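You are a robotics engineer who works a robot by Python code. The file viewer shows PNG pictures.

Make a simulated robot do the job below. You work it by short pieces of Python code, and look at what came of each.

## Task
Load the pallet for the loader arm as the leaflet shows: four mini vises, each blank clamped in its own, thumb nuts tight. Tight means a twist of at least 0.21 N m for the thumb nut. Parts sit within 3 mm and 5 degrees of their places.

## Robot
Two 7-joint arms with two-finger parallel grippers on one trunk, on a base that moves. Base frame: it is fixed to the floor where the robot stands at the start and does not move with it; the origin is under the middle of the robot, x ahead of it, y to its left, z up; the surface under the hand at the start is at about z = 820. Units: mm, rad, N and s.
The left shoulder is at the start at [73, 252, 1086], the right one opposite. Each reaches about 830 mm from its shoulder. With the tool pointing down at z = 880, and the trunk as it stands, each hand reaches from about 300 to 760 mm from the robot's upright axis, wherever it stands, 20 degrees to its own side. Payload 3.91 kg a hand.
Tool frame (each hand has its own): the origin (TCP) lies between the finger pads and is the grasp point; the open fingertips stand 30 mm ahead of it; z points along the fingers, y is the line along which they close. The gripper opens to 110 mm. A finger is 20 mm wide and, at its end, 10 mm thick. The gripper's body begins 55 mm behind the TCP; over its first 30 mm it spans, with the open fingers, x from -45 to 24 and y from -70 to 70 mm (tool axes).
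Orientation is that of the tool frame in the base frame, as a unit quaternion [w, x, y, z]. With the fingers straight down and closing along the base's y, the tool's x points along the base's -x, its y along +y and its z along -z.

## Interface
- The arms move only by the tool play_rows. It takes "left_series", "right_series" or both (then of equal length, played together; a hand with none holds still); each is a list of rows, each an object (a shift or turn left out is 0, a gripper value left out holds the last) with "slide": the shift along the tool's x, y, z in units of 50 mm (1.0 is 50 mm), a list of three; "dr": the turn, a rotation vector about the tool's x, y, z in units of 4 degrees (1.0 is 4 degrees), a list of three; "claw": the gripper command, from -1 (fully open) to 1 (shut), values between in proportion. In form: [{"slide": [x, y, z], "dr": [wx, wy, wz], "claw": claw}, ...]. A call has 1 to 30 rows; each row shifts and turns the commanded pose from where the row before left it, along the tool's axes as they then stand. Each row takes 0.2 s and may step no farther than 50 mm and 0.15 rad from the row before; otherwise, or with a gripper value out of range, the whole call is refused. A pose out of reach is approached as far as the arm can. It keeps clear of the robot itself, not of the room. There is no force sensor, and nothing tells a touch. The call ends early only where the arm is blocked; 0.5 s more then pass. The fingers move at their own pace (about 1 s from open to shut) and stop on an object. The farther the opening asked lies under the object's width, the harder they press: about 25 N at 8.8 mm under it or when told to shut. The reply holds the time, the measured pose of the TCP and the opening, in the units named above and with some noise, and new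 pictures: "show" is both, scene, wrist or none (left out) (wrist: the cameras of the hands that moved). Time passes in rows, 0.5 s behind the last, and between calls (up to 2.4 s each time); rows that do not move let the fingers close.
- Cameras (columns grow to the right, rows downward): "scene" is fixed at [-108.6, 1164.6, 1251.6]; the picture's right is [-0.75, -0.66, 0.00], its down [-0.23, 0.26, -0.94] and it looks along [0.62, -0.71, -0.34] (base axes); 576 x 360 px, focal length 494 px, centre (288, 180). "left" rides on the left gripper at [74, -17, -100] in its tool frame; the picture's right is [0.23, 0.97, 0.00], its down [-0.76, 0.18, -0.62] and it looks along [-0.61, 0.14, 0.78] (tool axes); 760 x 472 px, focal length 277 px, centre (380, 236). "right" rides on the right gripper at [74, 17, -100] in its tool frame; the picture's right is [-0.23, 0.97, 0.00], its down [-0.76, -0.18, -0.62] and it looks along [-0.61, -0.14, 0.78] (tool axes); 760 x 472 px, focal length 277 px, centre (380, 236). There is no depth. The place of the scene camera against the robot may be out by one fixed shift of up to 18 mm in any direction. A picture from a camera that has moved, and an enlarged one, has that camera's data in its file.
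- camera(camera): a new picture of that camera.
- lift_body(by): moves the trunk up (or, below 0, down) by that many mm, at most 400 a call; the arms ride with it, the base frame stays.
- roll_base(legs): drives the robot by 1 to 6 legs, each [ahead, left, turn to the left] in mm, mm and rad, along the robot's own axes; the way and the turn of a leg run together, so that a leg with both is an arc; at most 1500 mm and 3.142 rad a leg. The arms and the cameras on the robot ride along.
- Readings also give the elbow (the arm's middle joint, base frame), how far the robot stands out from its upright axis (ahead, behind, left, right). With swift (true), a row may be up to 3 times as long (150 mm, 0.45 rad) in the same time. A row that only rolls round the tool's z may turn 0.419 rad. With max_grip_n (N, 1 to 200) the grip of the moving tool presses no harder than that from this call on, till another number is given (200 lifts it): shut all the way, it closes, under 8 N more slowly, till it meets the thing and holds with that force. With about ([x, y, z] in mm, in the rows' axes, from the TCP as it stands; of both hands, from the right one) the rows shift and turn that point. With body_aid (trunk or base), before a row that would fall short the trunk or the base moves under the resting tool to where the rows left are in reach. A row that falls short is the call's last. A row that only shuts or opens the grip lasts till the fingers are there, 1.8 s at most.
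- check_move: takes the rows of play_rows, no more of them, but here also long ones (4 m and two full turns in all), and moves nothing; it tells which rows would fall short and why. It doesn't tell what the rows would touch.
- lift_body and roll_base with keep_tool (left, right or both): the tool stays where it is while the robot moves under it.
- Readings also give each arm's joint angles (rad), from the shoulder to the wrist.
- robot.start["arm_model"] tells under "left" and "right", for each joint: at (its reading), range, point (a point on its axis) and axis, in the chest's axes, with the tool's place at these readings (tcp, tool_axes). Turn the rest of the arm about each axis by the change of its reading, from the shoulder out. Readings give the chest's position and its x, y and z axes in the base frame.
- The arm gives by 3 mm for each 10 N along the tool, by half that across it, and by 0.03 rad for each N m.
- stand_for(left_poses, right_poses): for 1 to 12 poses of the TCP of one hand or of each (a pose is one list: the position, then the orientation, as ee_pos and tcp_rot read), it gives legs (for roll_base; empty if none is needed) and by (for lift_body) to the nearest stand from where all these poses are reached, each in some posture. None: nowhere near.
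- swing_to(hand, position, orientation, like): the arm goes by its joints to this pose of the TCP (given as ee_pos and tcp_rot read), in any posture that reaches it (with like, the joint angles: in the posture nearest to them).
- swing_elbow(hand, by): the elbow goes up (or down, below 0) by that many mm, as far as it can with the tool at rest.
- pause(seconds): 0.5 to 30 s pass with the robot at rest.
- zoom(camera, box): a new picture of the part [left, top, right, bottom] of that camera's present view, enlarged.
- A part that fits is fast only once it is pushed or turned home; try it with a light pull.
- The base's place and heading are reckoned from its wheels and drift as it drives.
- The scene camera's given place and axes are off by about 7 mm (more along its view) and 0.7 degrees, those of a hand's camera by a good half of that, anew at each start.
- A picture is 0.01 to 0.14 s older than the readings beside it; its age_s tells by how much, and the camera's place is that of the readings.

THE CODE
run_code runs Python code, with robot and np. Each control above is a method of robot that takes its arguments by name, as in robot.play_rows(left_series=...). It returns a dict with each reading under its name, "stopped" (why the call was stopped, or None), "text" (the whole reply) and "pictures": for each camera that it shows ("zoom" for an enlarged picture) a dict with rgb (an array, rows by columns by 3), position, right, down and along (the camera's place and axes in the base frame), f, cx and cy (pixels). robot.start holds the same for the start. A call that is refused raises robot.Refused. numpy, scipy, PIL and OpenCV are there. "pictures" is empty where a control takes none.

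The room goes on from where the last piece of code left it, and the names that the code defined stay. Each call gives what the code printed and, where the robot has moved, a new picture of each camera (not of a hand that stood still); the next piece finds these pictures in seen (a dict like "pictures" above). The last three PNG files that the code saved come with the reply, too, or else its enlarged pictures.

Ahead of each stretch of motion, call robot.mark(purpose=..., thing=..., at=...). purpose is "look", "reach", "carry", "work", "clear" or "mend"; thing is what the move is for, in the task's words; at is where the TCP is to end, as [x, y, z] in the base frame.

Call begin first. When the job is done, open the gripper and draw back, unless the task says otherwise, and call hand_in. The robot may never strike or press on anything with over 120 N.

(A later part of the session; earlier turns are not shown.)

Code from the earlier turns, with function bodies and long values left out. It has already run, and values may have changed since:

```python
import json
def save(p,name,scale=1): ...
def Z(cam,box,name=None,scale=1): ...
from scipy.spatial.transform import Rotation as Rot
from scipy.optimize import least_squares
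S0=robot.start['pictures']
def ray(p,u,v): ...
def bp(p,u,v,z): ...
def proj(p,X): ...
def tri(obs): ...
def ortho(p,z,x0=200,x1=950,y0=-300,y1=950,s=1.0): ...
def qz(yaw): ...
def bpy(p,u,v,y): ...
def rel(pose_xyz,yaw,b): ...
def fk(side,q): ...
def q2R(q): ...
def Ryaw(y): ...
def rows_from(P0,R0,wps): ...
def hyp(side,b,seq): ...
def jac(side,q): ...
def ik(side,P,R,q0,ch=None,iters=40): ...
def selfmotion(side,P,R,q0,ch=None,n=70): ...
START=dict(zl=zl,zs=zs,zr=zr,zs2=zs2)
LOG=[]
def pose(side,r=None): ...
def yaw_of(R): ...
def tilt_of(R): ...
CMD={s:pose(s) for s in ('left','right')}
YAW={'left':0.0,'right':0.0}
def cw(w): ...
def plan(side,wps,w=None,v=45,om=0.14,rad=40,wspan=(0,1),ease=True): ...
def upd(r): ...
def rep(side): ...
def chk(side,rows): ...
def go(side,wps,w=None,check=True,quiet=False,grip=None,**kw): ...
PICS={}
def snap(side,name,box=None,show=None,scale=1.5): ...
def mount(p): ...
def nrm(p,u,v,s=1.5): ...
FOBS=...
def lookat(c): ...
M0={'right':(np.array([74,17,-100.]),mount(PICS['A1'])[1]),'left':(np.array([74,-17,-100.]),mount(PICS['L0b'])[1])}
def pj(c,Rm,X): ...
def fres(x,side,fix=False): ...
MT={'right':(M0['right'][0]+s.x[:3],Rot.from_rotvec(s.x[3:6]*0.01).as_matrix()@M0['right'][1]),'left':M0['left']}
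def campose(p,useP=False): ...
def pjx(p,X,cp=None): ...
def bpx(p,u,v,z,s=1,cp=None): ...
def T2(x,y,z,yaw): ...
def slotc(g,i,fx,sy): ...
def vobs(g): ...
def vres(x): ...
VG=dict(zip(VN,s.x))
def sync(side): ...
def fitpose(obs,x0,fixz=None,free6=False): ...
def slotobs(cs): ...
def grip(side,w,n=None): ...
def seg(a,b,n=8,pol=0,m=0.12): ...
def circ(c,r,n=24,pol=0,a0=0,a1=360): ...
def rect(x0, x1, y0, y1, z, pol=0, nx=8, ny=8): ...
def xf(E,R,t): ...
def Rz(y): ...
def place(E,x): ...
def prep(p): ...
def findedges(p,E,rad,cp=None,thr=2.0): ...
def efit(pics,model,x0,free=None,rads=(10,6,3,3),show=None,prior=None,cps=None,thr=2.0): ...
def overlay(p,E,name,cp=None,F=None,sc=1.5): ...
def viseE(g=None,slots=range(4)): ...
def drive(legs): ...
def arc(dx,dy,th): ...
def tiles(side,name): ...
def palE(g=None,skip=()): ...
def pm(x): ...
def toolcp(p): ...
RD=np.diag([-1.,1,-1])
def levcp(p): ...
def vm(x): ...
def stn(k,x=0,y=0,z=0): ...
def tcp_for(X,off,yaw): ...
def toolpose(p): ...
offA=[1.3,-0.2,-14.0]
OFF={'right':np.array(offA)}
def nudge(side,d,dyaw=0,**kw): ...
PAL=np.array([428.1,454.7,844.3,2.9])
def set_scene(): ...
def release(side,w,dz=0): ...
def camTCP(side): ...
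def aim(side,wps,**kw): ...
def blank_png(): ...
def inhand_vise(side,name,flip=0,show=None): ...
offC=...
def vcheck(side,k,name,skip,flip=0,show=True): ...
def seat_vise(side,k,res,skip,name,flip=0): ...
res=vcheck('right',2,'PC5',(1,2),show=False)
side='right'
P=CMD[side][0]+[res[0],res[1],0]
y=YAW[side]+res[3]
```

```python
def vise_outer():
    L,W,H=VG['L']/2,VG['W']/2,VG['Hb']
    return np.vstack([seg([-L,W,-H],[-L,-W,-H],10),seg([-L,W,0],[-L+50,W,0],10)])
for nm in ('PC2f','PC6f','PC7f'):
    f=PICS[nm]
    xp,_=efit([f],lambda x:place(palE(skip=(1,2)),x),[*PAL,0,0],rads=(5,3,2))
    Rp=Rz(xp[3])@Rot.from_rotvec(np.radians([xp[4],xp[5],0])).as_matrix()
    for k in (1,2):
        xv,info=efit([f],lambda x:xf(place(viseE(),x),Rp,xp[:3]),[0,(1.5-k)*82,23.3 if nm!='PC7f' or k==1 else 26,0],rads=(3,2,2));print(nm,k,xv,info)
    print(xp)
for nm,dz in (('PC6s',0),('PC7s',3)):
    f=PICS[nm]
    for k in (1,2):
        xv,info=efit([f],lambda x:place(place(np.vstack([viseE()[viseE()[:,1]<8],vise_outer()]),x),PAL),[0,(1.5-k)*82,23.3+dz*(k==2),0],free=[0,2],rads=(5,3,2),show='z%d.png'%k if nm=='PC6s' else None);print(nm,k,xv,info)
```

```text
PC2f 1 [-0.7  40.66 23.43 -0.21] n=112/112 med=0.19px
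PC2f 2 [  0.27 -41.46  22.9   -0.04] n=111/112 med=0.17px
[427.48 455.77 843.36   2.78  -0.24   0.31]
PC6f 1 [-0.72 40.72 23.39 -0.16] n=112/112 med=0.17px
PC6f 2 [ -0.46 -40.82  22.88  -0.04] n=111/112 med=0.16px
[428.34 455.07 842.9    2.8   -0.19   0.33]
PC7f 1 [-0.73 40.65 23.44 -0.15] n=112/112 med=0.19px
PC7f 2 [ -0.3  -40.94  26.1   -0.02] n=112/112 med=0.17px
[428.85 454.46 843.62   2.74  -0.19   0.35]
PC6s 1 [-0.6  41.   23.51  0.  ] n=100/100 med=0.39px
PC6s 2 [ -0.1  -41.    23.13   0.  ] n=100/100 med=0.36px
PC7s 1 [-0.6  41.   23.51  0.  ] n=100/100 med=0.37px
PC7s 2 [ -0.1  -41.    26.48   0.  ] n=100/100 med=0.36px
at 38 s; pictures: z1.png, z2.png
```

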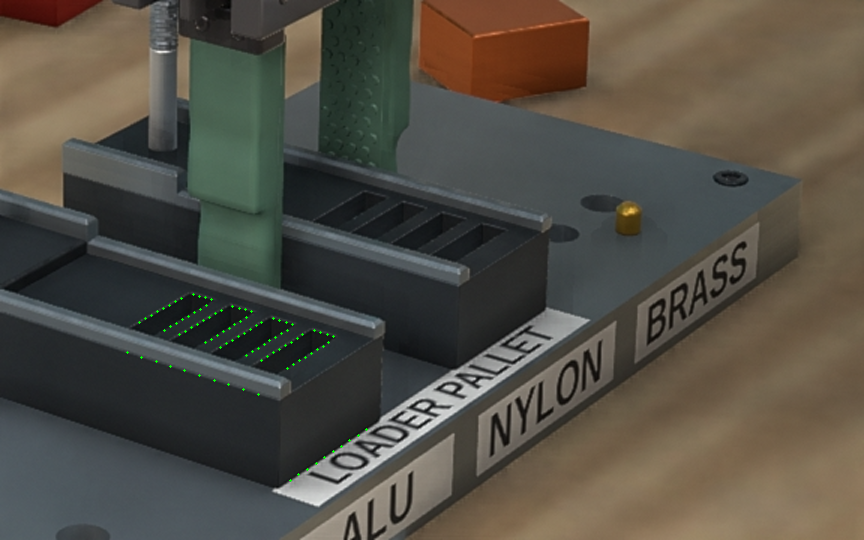

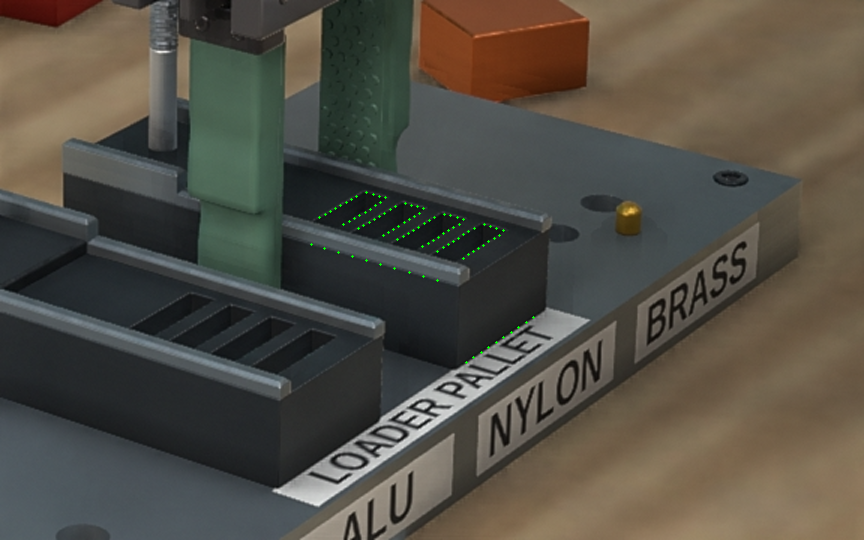

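```python
snap('scene','PA9s',[280,190,376,260])
for nm in ('PA2s','PA4s','PA9s'):
    f=PICS[nm]
    xv,info=efit([f],lambda x:place(place(np.vstack([viseE()[viseE()[:,1]<8],vise_outer()]),x),PAL),[0,41,23.3,0],free=[0,2],rads=(5,3,2));print(nm,xv,info)
for nm in ('PA1f','PA2f','PA3f','PA4f'):
    f=PICS[nm]
    xp,_=efit([f],lambda x:place(palE(skip=(1,)),x),[*PAL,0,0],rads=(5,3,2))
    Rp=Rz(xp[3])@Rot.from_rotvec(np.radians([xp[4],xp[5],0])).as_matrix()
    xv,info=efit([f],lambda x:xf(place(viseE(),x),Rp,xp[:3]),[0,41,23.3 if nm!='PA1f' else 50.3,0],rads=(3,2,2));print(nm,xv,info,xp)
for s,t in LOG[-3:]: print([l for l in t.split('\n') if not l.startswith('left')])
blank_png()
```

```text
PA2s [-0.35 41.   23.3   0.  ] n=100/100 med=0.42px
PA4s [-0.55 41.   23.49  0.  ] n=100/100 med=0.41px
PA9s [-0.55 41.   23.5   0.  ] n=100/100 med=0.39px
PA1f [-0.95 40.2  50.42 -0.05] n=112/112 med=0.15px [428.38 454.7  844.18   2.83  -0.14   0.35]
PA2f [-0.45 40.83 22.84 -0.09] n=112/112 med=0.15px [427.92 454.68 844.08   2.9   -0.07   0.4 ]
PA3f [-0.47 40.82 22.9  -0.11] n=112/112 med=0.16px [427.88 454.63 844.12   2.89  -0.17   0.39]
PA4f [-0.48 40.62 22.9  -0.05] n=112/112 med=0.17px [427.88 454.7  844.12   2.9   -0.11   0.42]
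['clock: 35.4', 'right_ee_pos: [431.3, 413.5, 902.8]', 'right_tcp_rot: [0.001, -0.024, 1.0, -0.001]', 'right_grip_width: 45.7', 'right_joint angles: [2.175, 0.307, -1.634, 1.883, -1.518, 1.511, -1.22]', 'right_elbow: [522.5, 119.5, 1110.5]', "right joints allow a turn about the tool's z of: [4.189, -1.745]", 'trunk travel left (down, up): [-350.0, 165.0]', 'robot x, y, heading: [29.6, 264.0, 0.399]', 'stands out: [483.0, 305.0, 604.0, 379.0]', 'chest position: [81.0, 284.6, 1099.6]', 'chest axes: [[0.7938, 0.3335, -0.5085], [-0.3874, 0.9219, 0.0], [0.4688, 0.197, 0.861]]']
['clock: 37.1', 'right_ee_pos: [431.3, 414.0, 879.7]', 'right_tcp_rot: [0.001, -0.024, 1.0, 0.0]', 'right_grip_width: 46.1', 'right_joint angles: [2.15, 0.3, -1.672, 1.874, -1.557, 1.475, -1.22]', 'right_elbow: [523.2, 121.1, 1094.6]', "right joints allow a turn about the tool's z of: [4.189, -1.745]", 'trunk travel left (down, up): [-350.0, 165.0]', 'robot x, y, heading: [29.6, 264.0, 0.399]', 'stands out: [483.0, 306.0, 603.0, 378.0]', 'chest position: [80.4, 285.3, 1097.0]', 'chest axes: [[0.7931, 0.3333, -0.5098], [-0.3873, 0.922, 0.0002], [0.4701, 0.1972, 0.8603]]']
['clock: 38.3', 'right_ee_pos: [430.0, 414.7, 882.3]', 'right_tcp_rot: [0.001, -0.024, 1.0, 0.0]', 'right_grip_width: 46.0', 'right_joint angles: [2.155, 0.302, -1.665, 1.881, -1.552, 1.48, -1.216]', 'right_elbow: [523.6, 121.4, 1097.6]', "right joints allow a turn about the tool's z of: [4.189, -1.745]", 'trunk travel left (down, up): [-350.0, 165.0]', 'robot x, y, heading: [29.6, 264.0, 0.399]', 'stands out: [483.0, 306.0, 603.0, 378.0]', 'chest position: [81.4, 286.1, 1096.2]', 'chest axes: [[0.7924, 0.3331, -0.511], [-0.3875, 0.9219, 0.0], [0.4711, 0.198, 0.8596]]']
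at 38 s; pictures: z1.png
```

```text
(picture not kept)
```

```python
robot.mark(purpose='work',thing='mini vise',at=[430.5,414,880])
nudge('right',[0,0,38],v=20)
res=vcheck('right',2,'PC8',(1,2),show=False)
P=CMD[side][0]+[res[0],res[1],0];y=YAW[side]+res[3]
go(side,[(P[0],P[1],P[2]-max(1,res[2]-4),y),(P[0],P[1],P[2]-res[2]-17-3,y),(P[0],P[1],P[2]-res[2]-17-14,y)],v=7,rad=2)
r=vcheck('right',2,'PC9',(1,2),show=False)
def scene_vise(k,name,dz=0,box=None,show=None):
    c=pjx(dict(S0['scene'],side='scene'),stn(k,-30,0,20))[0]
    f=snap('scene',name,box or [c[0]-48,c[1]-30,c[0]+48,c[1]+30])
    xv,info=efit([f],lambda x:place(place(np.vstack([viseE()[viseE()[:,1]<8],vise_outer()]),x),PAL),[-0.3,(1.5-k)*82,23.3+dz,0],free=[0,2],rads=(8,5,3,2),show=show);print('scene',name,xv,info)
scene_vise(2,'PC9s',show='z1.png')
```

```text
right P [430.8 414.7 921. ] yaw 2.75 tilt [ 0.12 -0.11] err [-0.72 -0.94  1.8 ] w 46.0 q [ 2.21  0.3  -1.62  1.88 -1.48  1.53 -1.22] t 39.5
pallet [428.06 454.46 843.66   2.84] n=107/128 med=0.27px vise [430.25 414.65 908.42   2.84] n=112/112 med=0.28px 
 shift needed [-0.16 -1.09] tip above 24.76 dyaw -0.00 TCPcam [430.82 414.81 921.23]
right P [431.  414.1 879.4] yaw 2.86 tilt [0.34 0.01] err [-0.36 -0.45 15.96] w 46.0 q [ 2.16  0.3  -1.68  1.88 -1.55  1.47 -1.22] t 42.0
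pallet [428.63 455.2  842.34   2.92] n=95/128 med=0.32px vise [431.01 414.59 865.84   2.83] n=112/112 med=0.13px 
 shift needed [-0.52 -0.35] tip above -16.50 dyaw 0.10 TCPcam [431.52 414.63 877.95]
scene PC9s [  0.2  -41.    23.38   0.  ] n=100/100 med=0.32px
at 42 s; pictures: scene, right, z1.png
```

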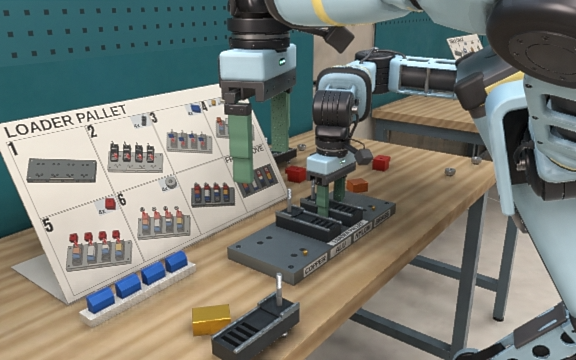

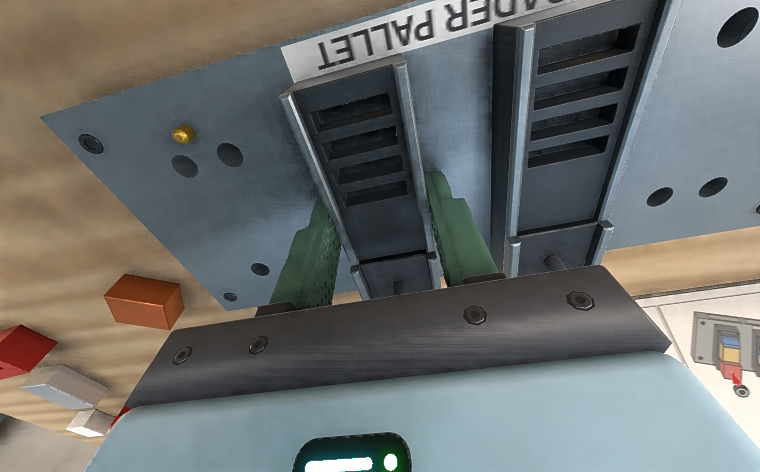

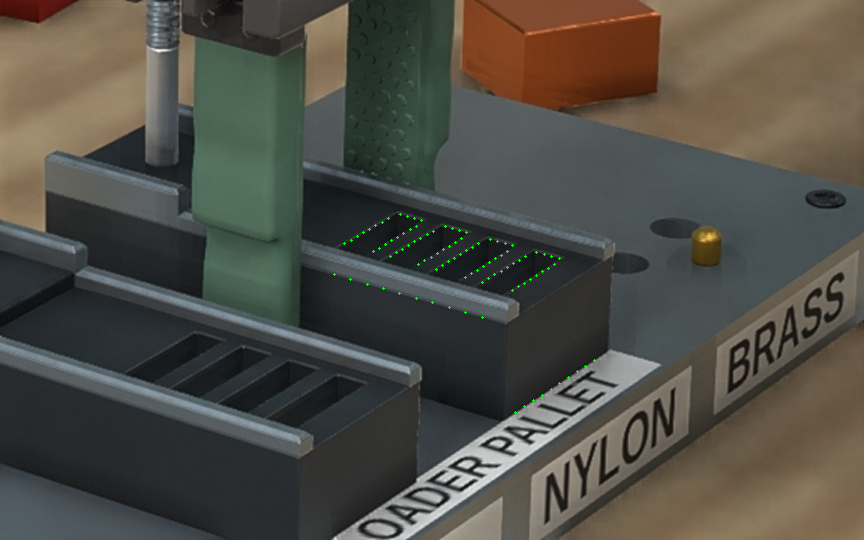

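```python
nudge('right',[0,0,17],v=6)
r=vcheck('right',2,'PC10',(1,2),show=False)
scene_vise(2,'PC10s',dz=1.5,show='z1.png')
```

```text
right P [430.4 414.5 881.1] yaw 2.86 tilt [0. 0.] err [-0.96 -0.05  0.66] w 46.0 q [ 2.16  0.3  -1.67  1.88 -1.55  1.48 -1.22] t 43.2
pallet [428.69 453.85 843.04   2.86] n=96/128 med=0.26px vise [430.86 412.87 868.84   2.81] n=112/112 med=0.20px 
 shift needed [-0.08 -0.02] tip above -14.19 dyaw 0.05 TCPcam [431.31 413.05 881.1 ]
scene PC10s [ -0.3  -41.    26.27   0.  ] n=100/100 med=0.40px
at 43 s; pictures: scene, z1.png
```

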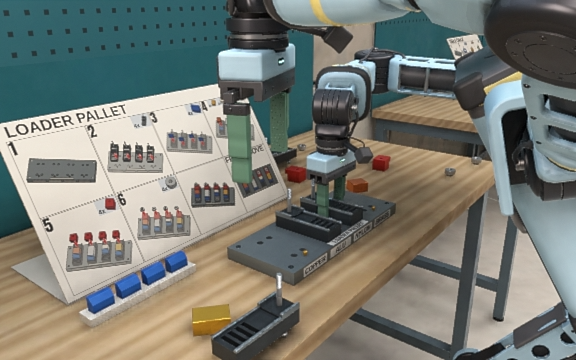

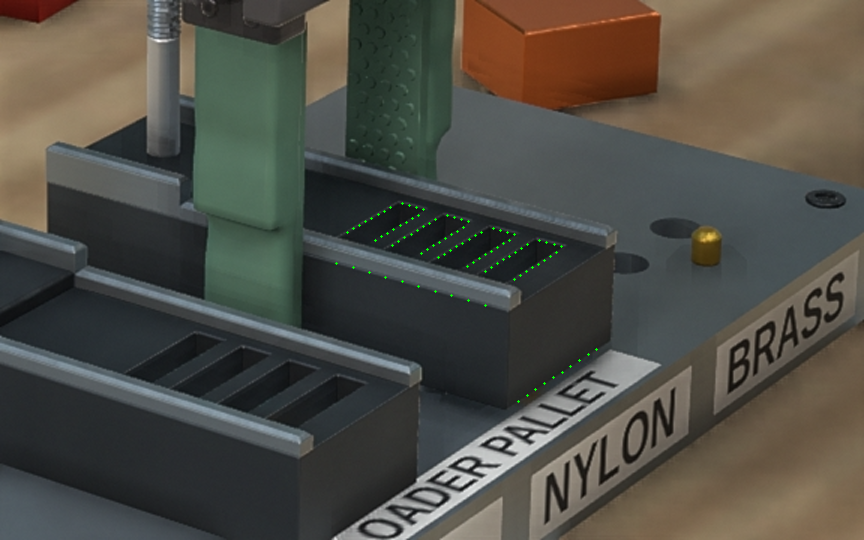

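```python
robot.mark(purpose='work',thing='mini vise',at=[430.5,414,880])
nudge('right',[0,0,-3.4],v=2)
scene_vise(2,'PC11s',dz=1,show='z1.png')
nudge('right',[0,0,-7],v=3)
scene_vise(2,'PC12s',dz=0)
nudge('right',[0,0,9],v=2.5)
scene_vise(2,'PC13s',dz=0.7)
r=vcheck('right',2,'PC13',(1,2),show=False)
```

```text
right P [432.2 413.1 878.1] yaw 2.75 tilt [0. 0.] err [ 0.84 -1.45  1.06] w 46.2 q [ 2.16  0.3  -1.67  1.88 -1.55  1.47 -1.22] t 43.9
scene PC11s [  0.34 -41.    23.78   0.  ] n=100/100 med=0.47px
right P [431.8 412.9 877.8] yaw 2.86 tilt [0.34 0.01] err [ 0.44 -1.65  7.76] w 45.8 q [ 2.16  0.3  -1.67  1.88 -1.56  1.47 -1.22] t 44.8
scene PC12s [ -0.08 -41.    23.52   0.  ] n=100/100 med=0.32px
right P [431.6 414.8 880. ] yaw 2.75 tilt [-0.12  0.11] err [0.24 0.25 0.96] w 45.8 q [ 2.16  0.31 -1.67  1.89 -1.55  1.47 -1.22] t 46.2
scene PC13s [ -0.11 -41.    24.98   0.  ] n=100/100 med=0.51px
pallet [429.62 454.42 843.48   2.94] n=96/128 med=0.28px vise [432.04 413.35 868.05   2.89] n=112/112 med=0.18px 
 shift needed [-0.27  0.05] tip above -15.43 dyaw 0.05 TCPcam [432.51 413.49 880.28]
at 46 s; pictures: scene, z1.png
```

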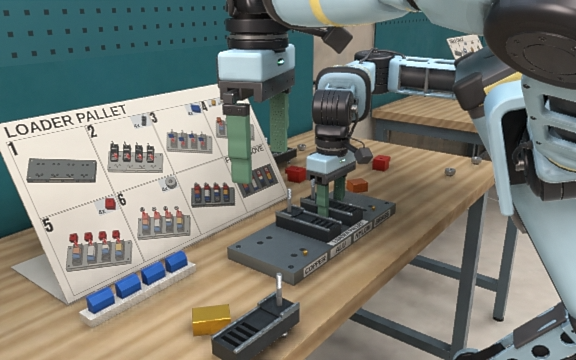

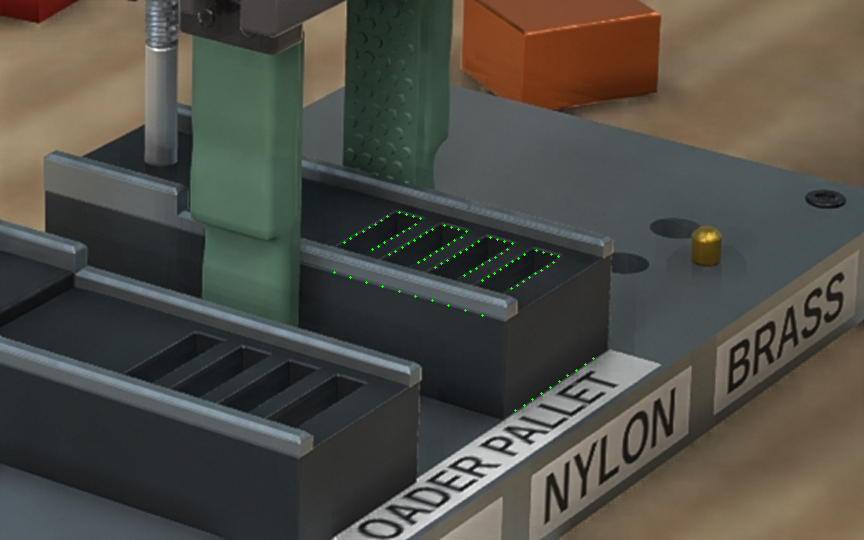

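```python
import re
def gv(t,k): return np.array(json.loads(re.search(re.escape(k)+r': (\[.*\])',t).group(1)))
np.set_printoptions(precision=3,suppress=True,linewidth=200)
for s,t in LOG[4:]:
    q=gv(t,'right_joint angles');ch=gv(t,'chest position');ax=gv(t,'chest axes').T
    P,R,_=fk('right',q)
    print(t.split('\n')[0],gv(t,'right_ee_pos'),'chest',ch,'%.4f'%ax[2,0],'fk',np.round(ax@P+ch,1),q[:6])
np.set_printoptions(precision=2,suppress=True,linewidth=200)
```

```text
clock: 12.2 [449.9  41.3 985.9] chest [  57.1   -0.2 1096.2] -0.5120 fk [450.2  41.1 985.5] [ 2.32   0.124 -1.546  1.62  -1.356  1.607]
clock: 17.6 [425.  494.  908.4] chest [  81.3  285.2 1095.7] -0.5120 fk [423.7 494.5 907.8] [ 2.203  0.065 -1.641  1.587 -1.478  1.508]
clock: 19.1 [424.2 495.5 880. ] chest [  81.1  285.1 1095.8] -0.5117 fk [424.2 495.3 880.3] [ 2.161  0.061 -1.676  1.585 -1.525  1.47 ]
clock: 19.8 [424.2 495.5 880. ] chest [  80.5  285.4 1094.8] -0.5109 fk [424.2 496.3 879. ] [ 2.159  0.059 -1.676  1.58  -1.525  1.471]
clock: 20.8 [424.2 495.2 880. ] chest [  82.   286.  1095.5] -0.5123 fk [424.3 496.2 880.3] [ 2.161  0.061 -1.674  1.587 -1.525  1.471]
clock: 25.0 [639.4 170.3 954.2] chest [  80.6  285.7 1097.2] -0.5098 fk [639.1 171.2 953.9] [ 2.224  0.974 -1.562  1.726 -1.487  1.663]
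clock: 26.5 [641.6 168.6 871.2] chest [  80.6  285.7 1097.1] -0.5098 fk [640.8 170.9 871.1] [ 2.098  0.977 -1.637  1.73  -1.585  1.499]
clock: 27.4 [641.5 168.5 871. ] chest [  80.6  285.7 1097.1] -0.5098 fk [640.8 170.9 871.1] [ 2.098  0.977 -1.637  1.73  -1.585  1.499]
clock: 30.9 [428.5 414.  904.7] chest [  81.4  284.8 1099.7] -0.5084 fk [429.1 413.2 906.9] [ 2.187  0.304 -1.637  1.888 -1.51   1.508]
clock: 32.6 [431.  414.1 879.6] chest [  81.2  284.8 1099.7] -0.5082 fk [431.9 413.3 879.6] [ 2.142  0.304 -1.672  1.88  -1.566  1.475]
clock: 33.3 [431.  414.1 879.6] chest [  80.2  284.9 1100.8] -0.5075 fk [431.5 413.5 880.3] [ 2.14   0.304 -1.672  1.878 -1.567  1.475]
clock: 34.4 [430.8 414.8 880.2] chest [  81.1  285.  1099.5] -0.5087 fk [430.  413.  881.2] [ 2.143  0.305 -1.667  1.885 -1.562  1.478]
clock: 35.4 [431.3 413.5 902.8] chest [  81.   284.6 1099.6] -0.5085 fk [430.7 412.6 903.7] [ 2.175  0.307 -1.634  1.883 -1.518  1.511]
clock: 37.1 [431.3 414.  879.7] chest [  80.4  285.3 1097. ] -0.5098 fk [431.1 415.1 879.1] [ 2.15   0.3   -1.672  1.874 -1.557  1.475]
clock: 38.3 [430.  414.7 882.3] chest [  81.4  286.1 1096.2] -0.5110 fk [430.6 415.3 881.8] [ 2.155  0.302 -1.665  1.881 -1.552  1.48 ]
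clock: 39.5 [430.8 414.7 921. ] chest [  80.8  284.7 1098.3] -0.5101 fk [430.7 414.  921.2] [ 2.213  0.304 -1.616  1.876 -1.477  1.529]
clock: 42.0 [431.  414.1 879.4] chest [  80.4  285.  1094.8] -0.5115 fk [430.5 414.4 878.3] [ 2.161  0.3   -1.677  1.88  -1.555  1.471]
clock: 43.2 [430.4 414.5 881.1] chest [  82.4  285.  1095.4] -0.5127 fk [431.9 413.1 881.8] [ 2.164  0.304 -1.67   1.883 -1.546  1.477]
clock: 43.9 [432.2 413.1 878.1] chest [  82.5  285.  1095.4] -0.5127 fk [432.9 413.3 879.4] [ 2.161  0.304 -1.674  1.881 -1.552  1.473]
clock: 44.8 [431.8 412.9 877.8] chest [  80.3  284.3 1095.1] -0.5119 fk [430.7 413.4 878.8] [ 2.159  0.302 -1.674  1.881 -1.557  1.473]
clock: 46.2 [431.6 414.8 880. ] chest [  82.  285. 1095.] -0.5128 fk [431.4 412.7 879.6] [ 2.159  0.307 -1.67   1.885 -1.55   1.473]
at 46 s; pictures: none, as the robot has not moved
```

```python
p=PICS['C1t_11']
L,W,H=VG['L']/2,VG['W']/2,VG['Hb']
xB,e=fitpose([(p,1,[([-L,W,0],(322,346)),([-L,W,-H],(325,302)),([VG['xstep'],W,0],(553,312)),([VG['p1'],13,VG['pz']],(386,289)),([VG['p2'],13,VG['pz']],(574,258))])],[775,175,859,93],fixz=859);print(xB,e)
rows,W_,Q=plan('right',[(431,415,975,YAW['right']),(xB[0]-70,xB[1]+30,975,xB[3]-180),(xB[0],xB[1],952,xB[3]-180)],w=62,rad=[30,40]);print(len(rows),chk('right',rows))
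```

```text
[782.58 185.87 857.86  91.29] 0.9150000055278752
16 every row is in reach
at 46 s; pictures: scene
```

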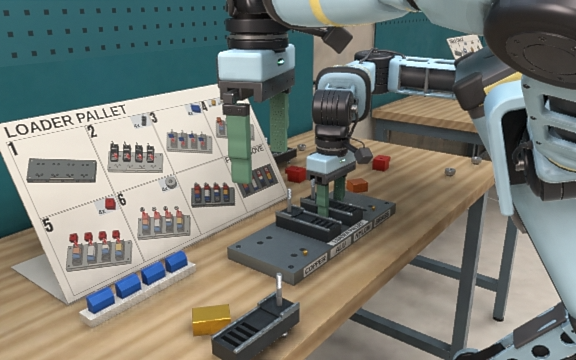

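```python
robot.mark(purpose='clear',thing='mini vise',at=[431,414,975])
nudge('right',[0,0,-3],v=3,quiet=True)
release('right',62,0)
robot.mark(purpose='reach',thing='mini vise',at=[782.6,185.9,952])
y0=YAW['right']
aim('right',[(431,414,975,y0),(xB[0]-70,xB[1]+30,975,xB[3]-180),(xB[0],xB[1],952,xB[3]-180)],w=62,rad=[30,40])
p=snap('right','B1',[220,30,540,290]);snap('right','B1f')
xb,info=efit([p],lambda x:place(viseE(),x),xB,rads=(14,8,4,3,2),show='z1.png');print(xb,info)
scene_vise(2,'PC14s')
```

```text
right P [429.8 413.6 877.9] yaw 2.75 tilt [0.23 0.12] err [-1.56 -0.95  1.86] w 61.8 q [ 2.16  0.3  -1.67  1.89 -1.56  1.48 -1.21] t 48.2
right P [780.8 185.2 951. ] yaw -88.54 tilt [-0.08  0.08] err [-1.38 -1.23  1.54] w 61.8 q [ 2.25  0.61 -1.69  0.9  -1.46  1.62 -0.92] t 51.9
[784.3  185.05 856.94  91.19] n=112/112 med=0.11px
scene PC14s [ -0.43 -41.    23.5    0.  ] n=100/100 med=0.28px
at 52 s; pictures: scene, right, z1.png
```

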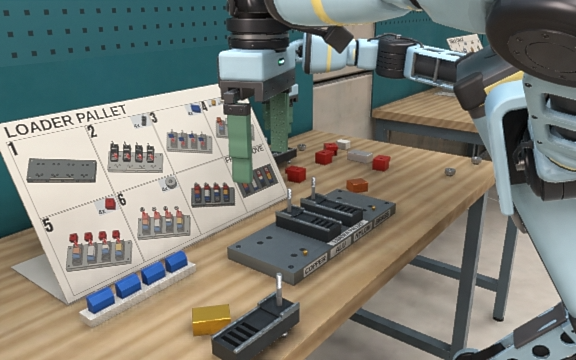

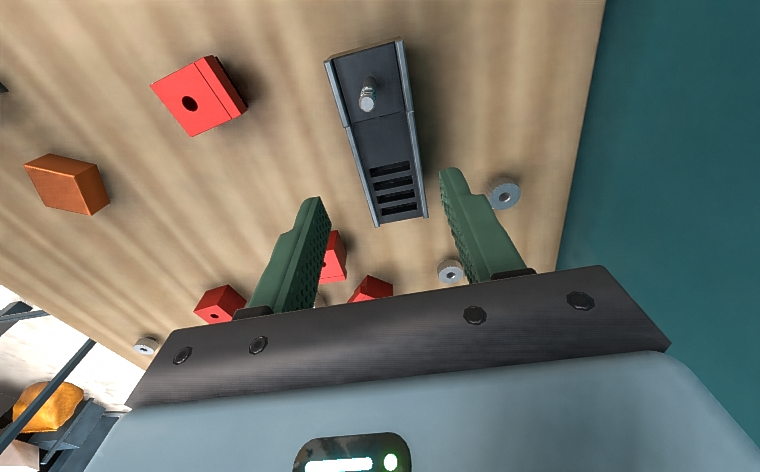

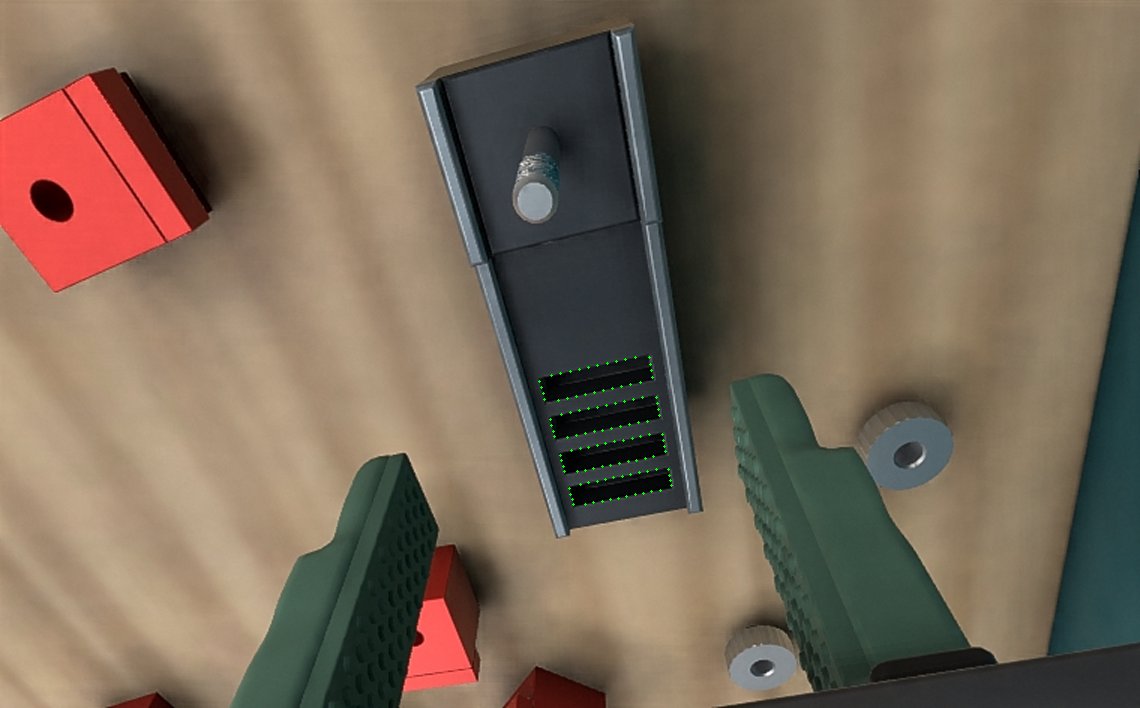

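```python
tB1=tiles('right','B1t')
robot.mark(purpose='reach',thing='mini vise',at=[784.3,185,870.5])
aim('right',[(784.3,185.3,870.5,-88.8)],v=25)
x=inhand_vise('right','B2',flip=180,show='z1.png')
if abs(x[1])<4 and abs(x[0])<4:
    grip('right',0)
    offB=inhand_vise('right','B3',flip=180)
    yw=PAL[3]-offB[3];T=tcp_for(stn(3,z=48),offB[:3],yw)
    robot.mark(purpose='carry',thing='mini vise',at=[float(T[0]),float(T[1]),882])
    OFF['right']=offB
    ok=aim('right',[(780,180,965,-88.8),(T[0]+30,T[1]-30,965,yw+5),(*T,yw)],rad=[45,30])
    if ok: res=vcheck('right',3,'PB1',(1,2,3),flip=180)
snap('scene','PB1s',[310,170,406,240],'z2.png',2);
```

```text
right P [785.1 185.5 870.9] yaw -88.87 tilt [-0.08 -0.08] err [ 0.06 -1.92  1.89] w 61.8 q [ 2.12  0.61 -1.7   0.89 -1.49  1.49 -0.92] t 53.4
in hand [  0.67   0.04 -12.07 180.06] n=112/112 med=0.31px
right P [785.4 185.4 871. ] yaw -88.87 tilt [-0.08 -0.08] err [ 0.36 -2.02  1.99] w 46.0 q [ 2.12  0.61 -1.7   0.89 -1.49  1.49 -0.92] t 54.4
in hand [  0.6   -0.39 -12.19 180.16] n=112/112 med=0.28px
right P [434.8 332.2 903.3] yaw -177.25 tilt [ 0.12 -0.23] err [-0.9  -1.93 -0.26] w 46.0 q [ 2.34  0.53 -1.78  2.13 -1.45  1.4   1.92] t 58.1
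pallet [426.17 447.49 846.59   0.74] n=44/64 med=0.39px vise [434.07 331.68 891.01   2.75] n=112/112 med=0.13px 
 shift needed [-6.34 -7.03] tip above 4.43 dyaw -2.01 TCPcam [434.85 331.44 903.5 ]
at 58 s; pictures: scene, right, z1.png, z2.png
```

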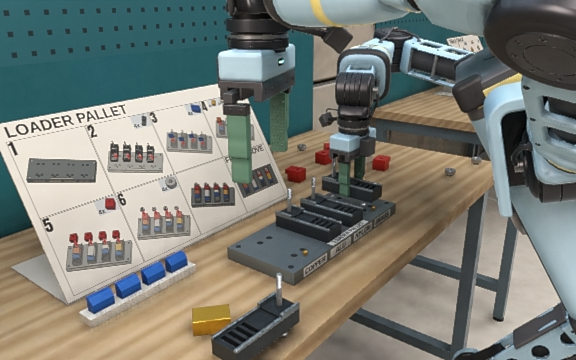

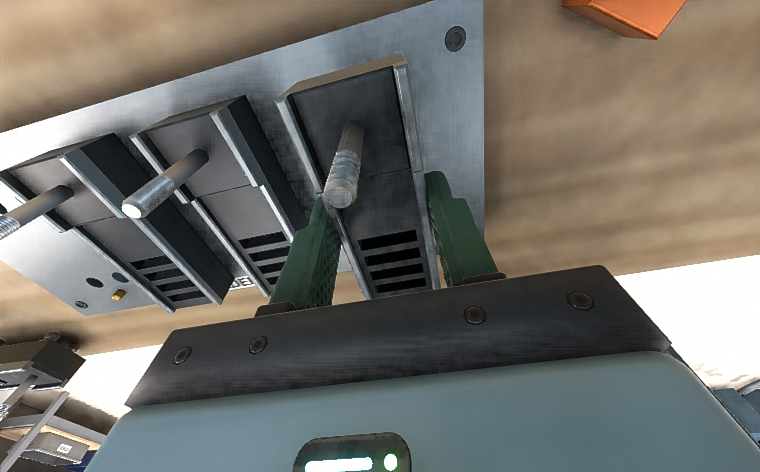

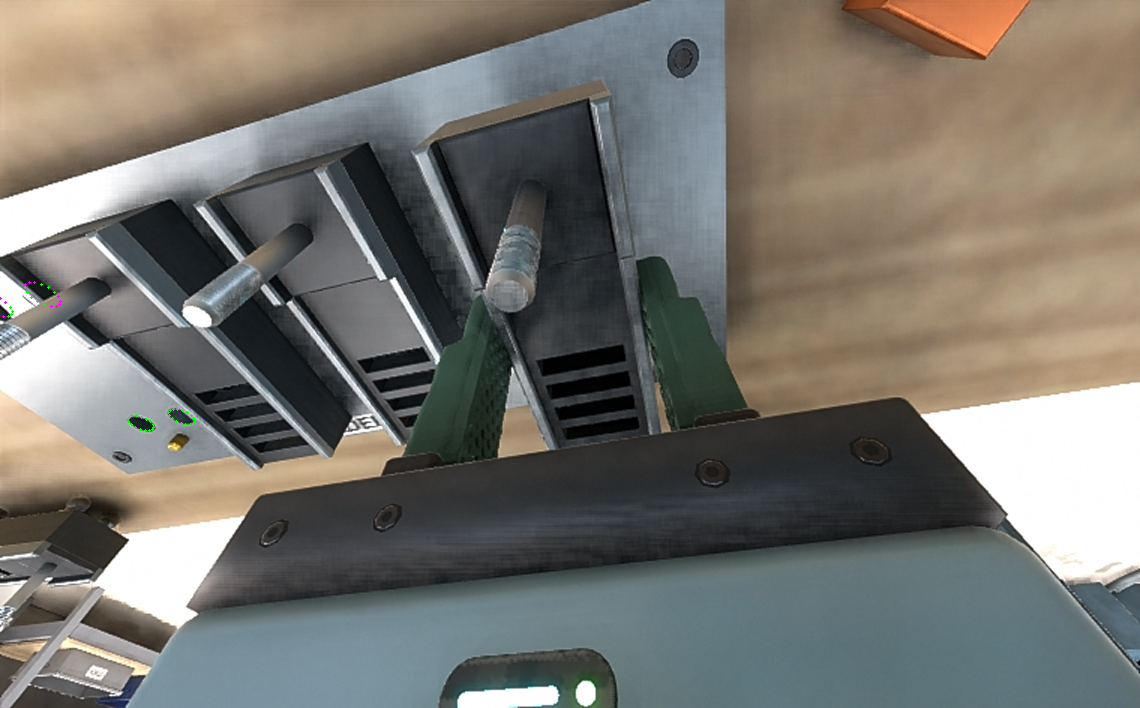

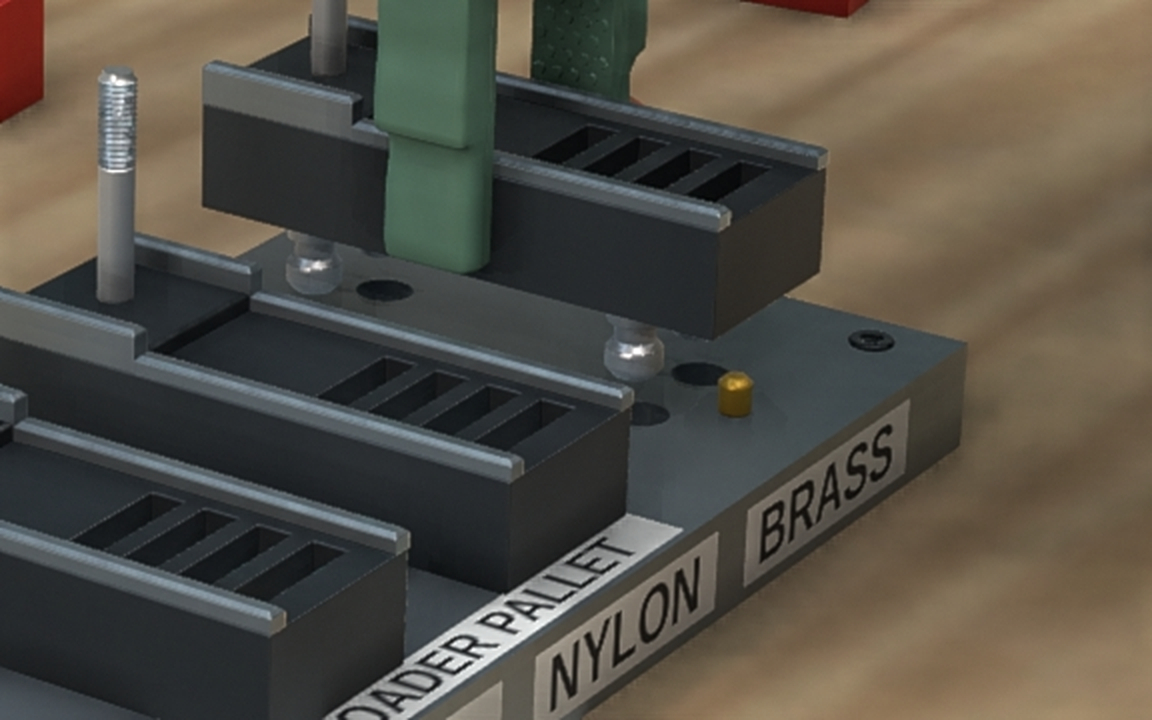

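```python
zl_=START['zl'];xl,_=efit([zl_],lambda x:place(palE(),x),[426.5,448.26,842.6,2.75,-0.29,0.19],rads=(3,2))
Rl=Rz(xl[3])@Rot.from_rotvec(np.radians([xl[4],xl[5],0])).as_matrix()
def onpal(p,u,v,s,R,t,z=0):
    c,Rc=campose(p);d=R.T@Rc@[(u/s-p['cx'])/p['f'],(v/s-p['cy'])/p['f'],1];o=R.T@(c-t);return o+d*(z-o[2])/d[2]
for uv in [(51,4),(1101,246),(886,611),(69,473),(93,75),(1043,286),(877,577),(99,440)]: print(onpal(zl_,*uv,1.5,Rl,xl[:3]))
def outl(a):
    return np.vstack([rect(a[0],a[1],-a[2],a[2],0,0,16,40)]+[circ([sx*a[3]+(a[0]+a[1])/2,sy*a[4],0.3],a[5],16,1) for sx in(-1,1) for sy in(-1,1)])
a,info=efit([zl_],lambda a:xf(outl(a),Rl,xl[:3]),[-75,75,184,61,172,5],rads=(10,6,3,2),show='z1.png');print(a,info);PO=a
```

```text
[ -75.85 -184.85    0.  ]
[-75.77 184.57   0.  ]
[ 74.94 184.9    0.  ]
[  76.06 -185.1     0.  ]
[ -60.19 -172.3     0.  ]
[-60.29 172.01   0.  ]
[ 59.73 171.91   0.  ]
[  59.89 -172.55    0.  ]
[-76.04  76.08 185.05  60.04 172.13   4.86] n=172/176 med=0.10px
at 58 s; pictures: z1.png
```

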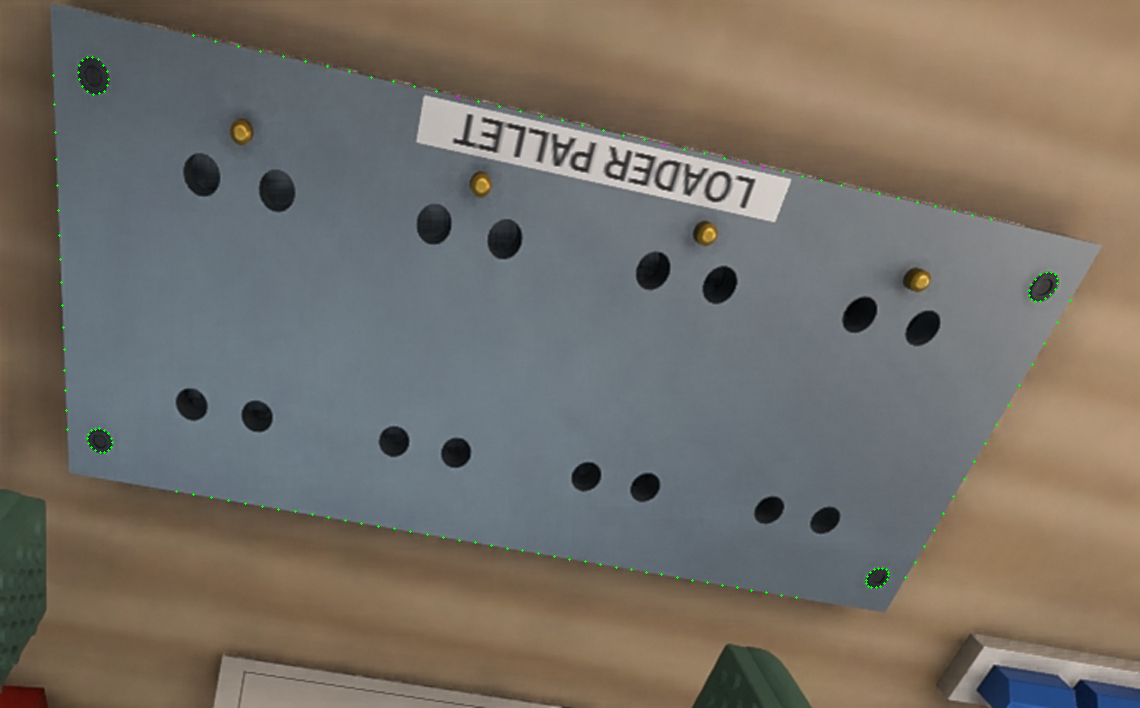

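```python
BED=23.15
def occl(X,c,boxes):
    m=np.zeros(len(X),bool)
    for R,t,lo,hi in boxes:
        o=(X-t)@R;d=(c-t)@R-o
        with np.errstate(divide='ignore',invalid='ignore'):
            t1=(np.array(lo)-o)/d;t2=(np.array(hi)-o)/d
        tn=np.minimum(t1,t2).max(1);tf=np.maximum(t1,t2).min(1)
        m|=(tf>np.maximum(tn,1e-3))&(tn<1)
    return m
def vboxes(R,t,own=False):
    b=[(R,t,[-62.5,-23.5,-24],[62.5,23.5,-0.3]),(R,t,[-62.5,17.5,-1],[62.5,23.5,5]),(R,t,[-62.5,-23.5,-1],[62.5,-17.5,5]),(R,t,[23.5,-23.5,-1],[62.5,23.5,11]),(R,t,[39.5,-5,0],[50,5,54])]
    return b
PLACED={1,2};EXTRA=[]
def asmE(c,held=(),placed=None):
    """edges in the pallet frame seen from camera point c (pallet frame)"""
    placed=PLACED if placed is None else placed
    E=[palE(skip=tuple(placed))] if len(placed)<4 else []
    E.append(outl([-76,76,185,60,172.1,4.86]));B=list(held)+list(EXTRA)
    for k in placed:
        t=np.array([0,(1.5-k)*82,BED]);E.append(xf(viseE(),np.eye(3),t));B+=vboxes(np.eye(3),t)
    E=np.vstack(E);return E[~occl(E[:,:3],c,B)]
def palfit(pics,held=(),x0=None,placed=None,rads=(8,5,3,2),show=None,free=None):
    x0=np.array(PAL if x0 is None else x0,float);Rp=Rz(x0[3]);c=Rp.T@(campose(pics[0])[0]-x0[:3])
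    hb=[(Rp.T@R,Rp.T@(t-x0[:3]),lo,hi) for R,t,lo,hi in held]
    E=asmE(c,hb,placed)
    x,info=efit(pics,lambda x:place(E,x),x0,rads=rads,show=show,free=free);return x,info,E
def heldvise(p,off):
    Pt,Rt=toolpose(p);R=Rt@RD
    return vboxes(R@Rz(off[3] if len(off)>3 else 0),Pt+R@np.array(off[:3]))
CAL={'right':[],'left':[]}
def addcal(nm,held,placed,x0=None,show=None):
    p=PICS[nm] if isinstance(nm,str) else nm
    x,info,E=palfit([p],held,x0=[*(PAL if x0 is None else x0),0,0],placed=placed,show=show)
    q,n,ok=findedges(p,place(E,x),2);CAL[p['side']].append((p,E[ok],q[ok],n[ok],x));print(nm if isinstance(nm,str) else '',x,info)
for nm,off,pl in [('P1f',offA,()),('PA1f',offA,()),('PA4f',offA,()),('PC1f',offC,(1,)),('PC8f',offC,(1,)),('PC7f',offC,(1,)),('PB1f',offB,(1,2))]:
    addcal(nm,heldvise(PICS[nm],off),pl,show='z1.png' if nm=='PB1f' else None)
FOBS['right']+=[(nrm(PICS['A4b'],269,279),1,-1,64.1),(nrm(PICS['A4b'],320,397),-1,-1,64.1),(nrm(PICS['A4b'],783,168),1,1,64.1)]
def calib(side,fixpal=False):
    C=CAL[side];n=len(C)
    def f(x):
        MT[side]=(M0[side][0]+x[:3],Rot.from_rotvec(x[3:6]*0.01).as_matrix()@M0[side][1])
        r=[fres(x[:8],side)];pal=x[8:12]
        for i,(p,E,q,nn,_) in enumerate(C):
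            d=x[12+6*i:18+6*i];c,R=campose(p)
            cp=(c+d[:3],Rot.from_rotvec(np.radians(d[3:])).as_matrix()@R)
            e=((pjx(p,place(E,pal)[:,:3],cp)-q)*nn).sum(1)/0.6
            r+=[np.sign(e)*np.sqrt(np.log1p(e*e)),d[:3]/0.7,d[3:]/0.1]
        if fixpal: r.append((pal-PAL)/[0.7,0.7,0.7,0.1])
        return np.concatenate(r)
    s=least_squares(f,np.r_[np.zeros(6),10,0.8,PAL,np.zeros(6*n)]);f(s.x)
    sd=np.sqrt(np.diag(np.linalg.inv(s.jac.T@s.jac)))
    print('mount',s.x[:8],'+-',sd[:6],'\npal',s.x[8:12],'\n',s.x[12:].reshape(-1,6),'\nfinger',s.fun[:2*len(FOBS[side])]*0.3);return s.x
xcal=calib('right')
```

```text
P1f [428.16 455.76 844.64   2.82  -0.21   0.19] n=285/329 med=0.10px
PA1f [428.36 454.7  844.2    2.82  -0.14   0.34] n=293/358 med=0.13px
PA4f [427.89 454.68 844.11   2.91  -0.12   0.39] n=283/359 med=0.15px
PC1f [427.7  455.49 843.27   2.9   -0.3   -0.04] n=315/397 med=0.25px
PC8f [427.8  454.78 843.63   2.84  -0.29  -0.18] n=315/396 med=0.25px
PC7f [428.62 454.49 843.56   2.83  -0.23   0.05] n=291/397 med=0.23px
PB1f [428.09 453.84 844.7    2.97   0.12  -1.59] n=269/364 med=0.32px
mount [ 2.64  0.09  0.41 -0.04 -0.07  0.46  9.78  1.02] +- [0.29 0.17 0.48 0.07 0.08 0.12] 
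pal [427.76 455.03 844.42   2.9 ] 
 [[-0.43 -1.1  -0.54  0.    0.03  0.04]
 [-0.79  0.19 -0.22 -0.02 -0.09  0.04]
 [-0.24  0.43 -0.21 -0.04 -0.14 -0.03]
 [ 0.66 -0.72  0.74  0.09  0.15 -0.05]
 [ 0.8  -0.07  0.48  0.06  0.22  0.  ]
 [-0.32  0.36  0.45  0.04  0.11  0.03]
 [ 0.32  0.91 -0.69  0.14  0.29 -0.14]] 
finger [-0.3  -0.34  0.23  0.42  0.2   0.3  -0.55 -0.9  -0.29 -0.21  0.27  0.42  0.16  0.33  0.07 -0.17  0.16 -0.02  0.24  0.19]
at 58 s; pictures: z1.png
```

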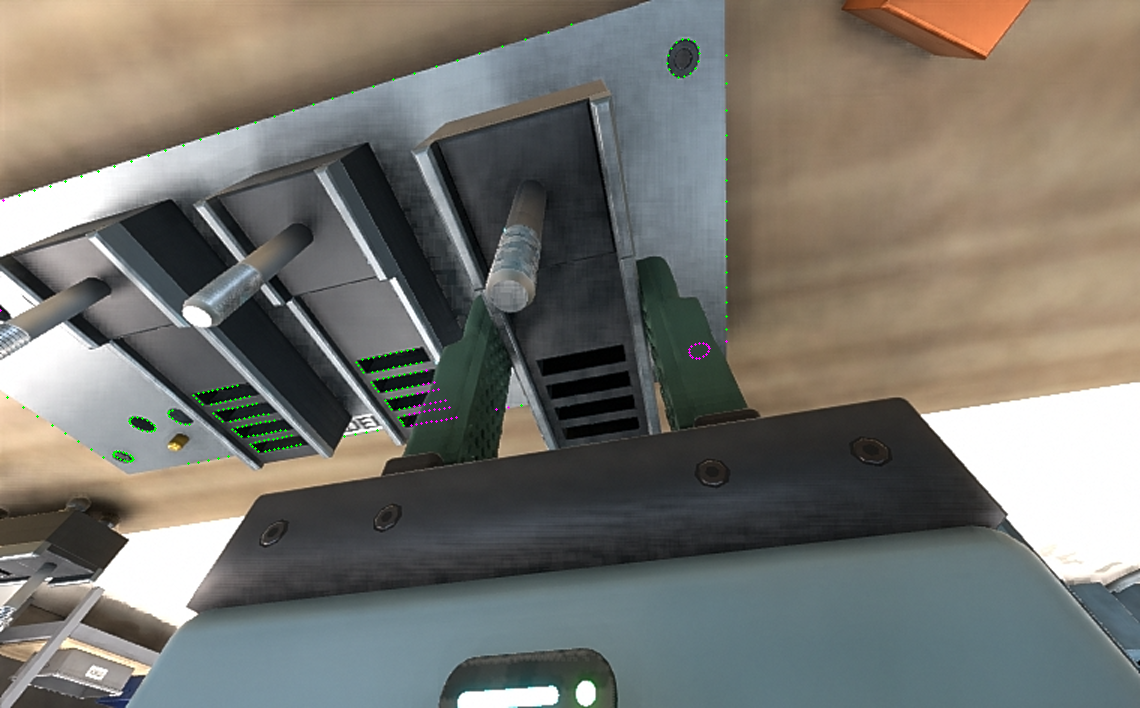

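```python
def calib(side,fixpal=False,slot=True):
    C=CAL[side];n=len(C)
    def f(x):
        MT[side]=(M0[side][0]+x[:3],Rot.from_rotvec(x[3:6]*0.01).as_matrix()@M0[side][1])
        r=[fres(x[:8],side)];pal=x[8:12]
        for i,(p,E,q,nn,_) in enumerate(C):
            d=x[14+6*i:20+6*i];c,R=campose(p);E=E.copy();m=E[:,2]>10;E[m,0]+=x[12];E[m,2]+=x[13]
            cp=(c+d[:3],Rot.from_rotvec(np.radians(d[3:])).as_matrix()@R)
            e=((pjx(p,place(E,pal)[:,:3],cp)-q)*nn).sum(1)/0.6
            r+=[np.sign(e)*np.sqrt(np.log1p(e*e)),d[:3]/0.7,d[3:]/0.1]
        if fixpal: r.append((pal-PAL)/[0.7,0.7,0.7,0.1])
        r.append(x[12:14]/(3 if slot else 0.01))
        return np.concatenate(r)
    s=least_squares(f,np.r_[np.zeros(6),10,0.8,PAL,0,0,np.zeros(6*n)]);f(s.x)
    sd=np.sqrt(np.diag(np.linalg.inv(s.jac.T@s.jac)))
    print('mount',s.x[:8],'+-',sd[:6],'\npal',s.x[8:12],'slot',s.x[12:14],'\n',s.x[14:].reshape(-1,6),'\nfinger',s.fun[:2*len(FOBS[side])]*0.3);return s.x
xcal=calib('right')
VG['s0']+=xcal[12];BED+=xcal[13];PAL=xcal[8:12].copy();set_scene();print(VG['s0'],BED)
def vcheck(side,k,name,flip=0,show=None):
    f=snap(side,name+'f');a=snap(side,name+'v',[240,40,520,224] if not flip else [240,140,520,314])
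    xp,info,E=palfit([f],heldvise(f,OFF[side]),show=show)
    Pt,Rt=toolpose(f)
    xv,i2=efit([a],lambda x:place(viseE(),x),[*(Pt+Rt@RD@OFF[side][:3]),yaw_of(Rt)+flip],rads=(8,5,3,2))
    c=xv[:3]+Rt[:,2]*38;t=T2(*xp)([0,(1.5-k)*82,0])[0]
    print('pallet',xp,info,'vise',xv,i2,'\n shift needed',(t-c)[:2],'above seat %.2f'%(xv[2]-BED-t[2]),'dyaw %.2f'%((xp[3]-xv[3]+180)%360-180),'TCPcam',Pt)
    return np.r_[(t-c)[:2],xv[2]-BED-t[2],(xp[3]-xv[3]+180)%360-180]
res=vcheck('right',3,'PB2',flip=180,show='z1.png')
```

```text
mount [ 2.92  0.04  0.72 -0.04 -0.33  0.43  9.78  0.98] +- [0.29 0.17 0.48 0.07 0.08 0.12] 
pal [428.14 454.79 844.2    2.87] slot [-0.77  0.18] 
 [[-0.12 -1.23 -0.57 -0.01  0.09 -0.01]
 [-0.25  0.05 -0.2  -0.03  0.01 -0.  ]
 [ 0.34  0.28 -0.18 -0.05 -0.03 -0.08]
 [ 0.18 -0.74  0.43  0.04  0.01 -0.03]
 [ 0.2  -0.04  0.11  0.    0.05  0.03]
 [-0.63  0.44  0.15 -0.03 -0.02  0.06]
 [ 0.28  1.26  0.26 -0.    0.13 -0.05]] 
finger [-0.34 -0.36  0.22  0.39  0.25  0.33 -0.55 -0.87 -0.3  -0.24  0.29  0.4   0.17  0.36  0.08 -0.19  0.19 -0.04  0.24  0.21]
-50.401236212646964 23.32650626126474
pallet [428.08 453.41 843.68   2.92] n=269/364 med=0.23px vise [435.51 331.71 891.9    2.72] n=112/112 med=0.29px 
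 shift needed [-1.18 -0.99] above seat 24.89 dyaw 0.21 TCPcam [434.85 331.44 903.5 ]
at 58 s; pictures: z1.png
```

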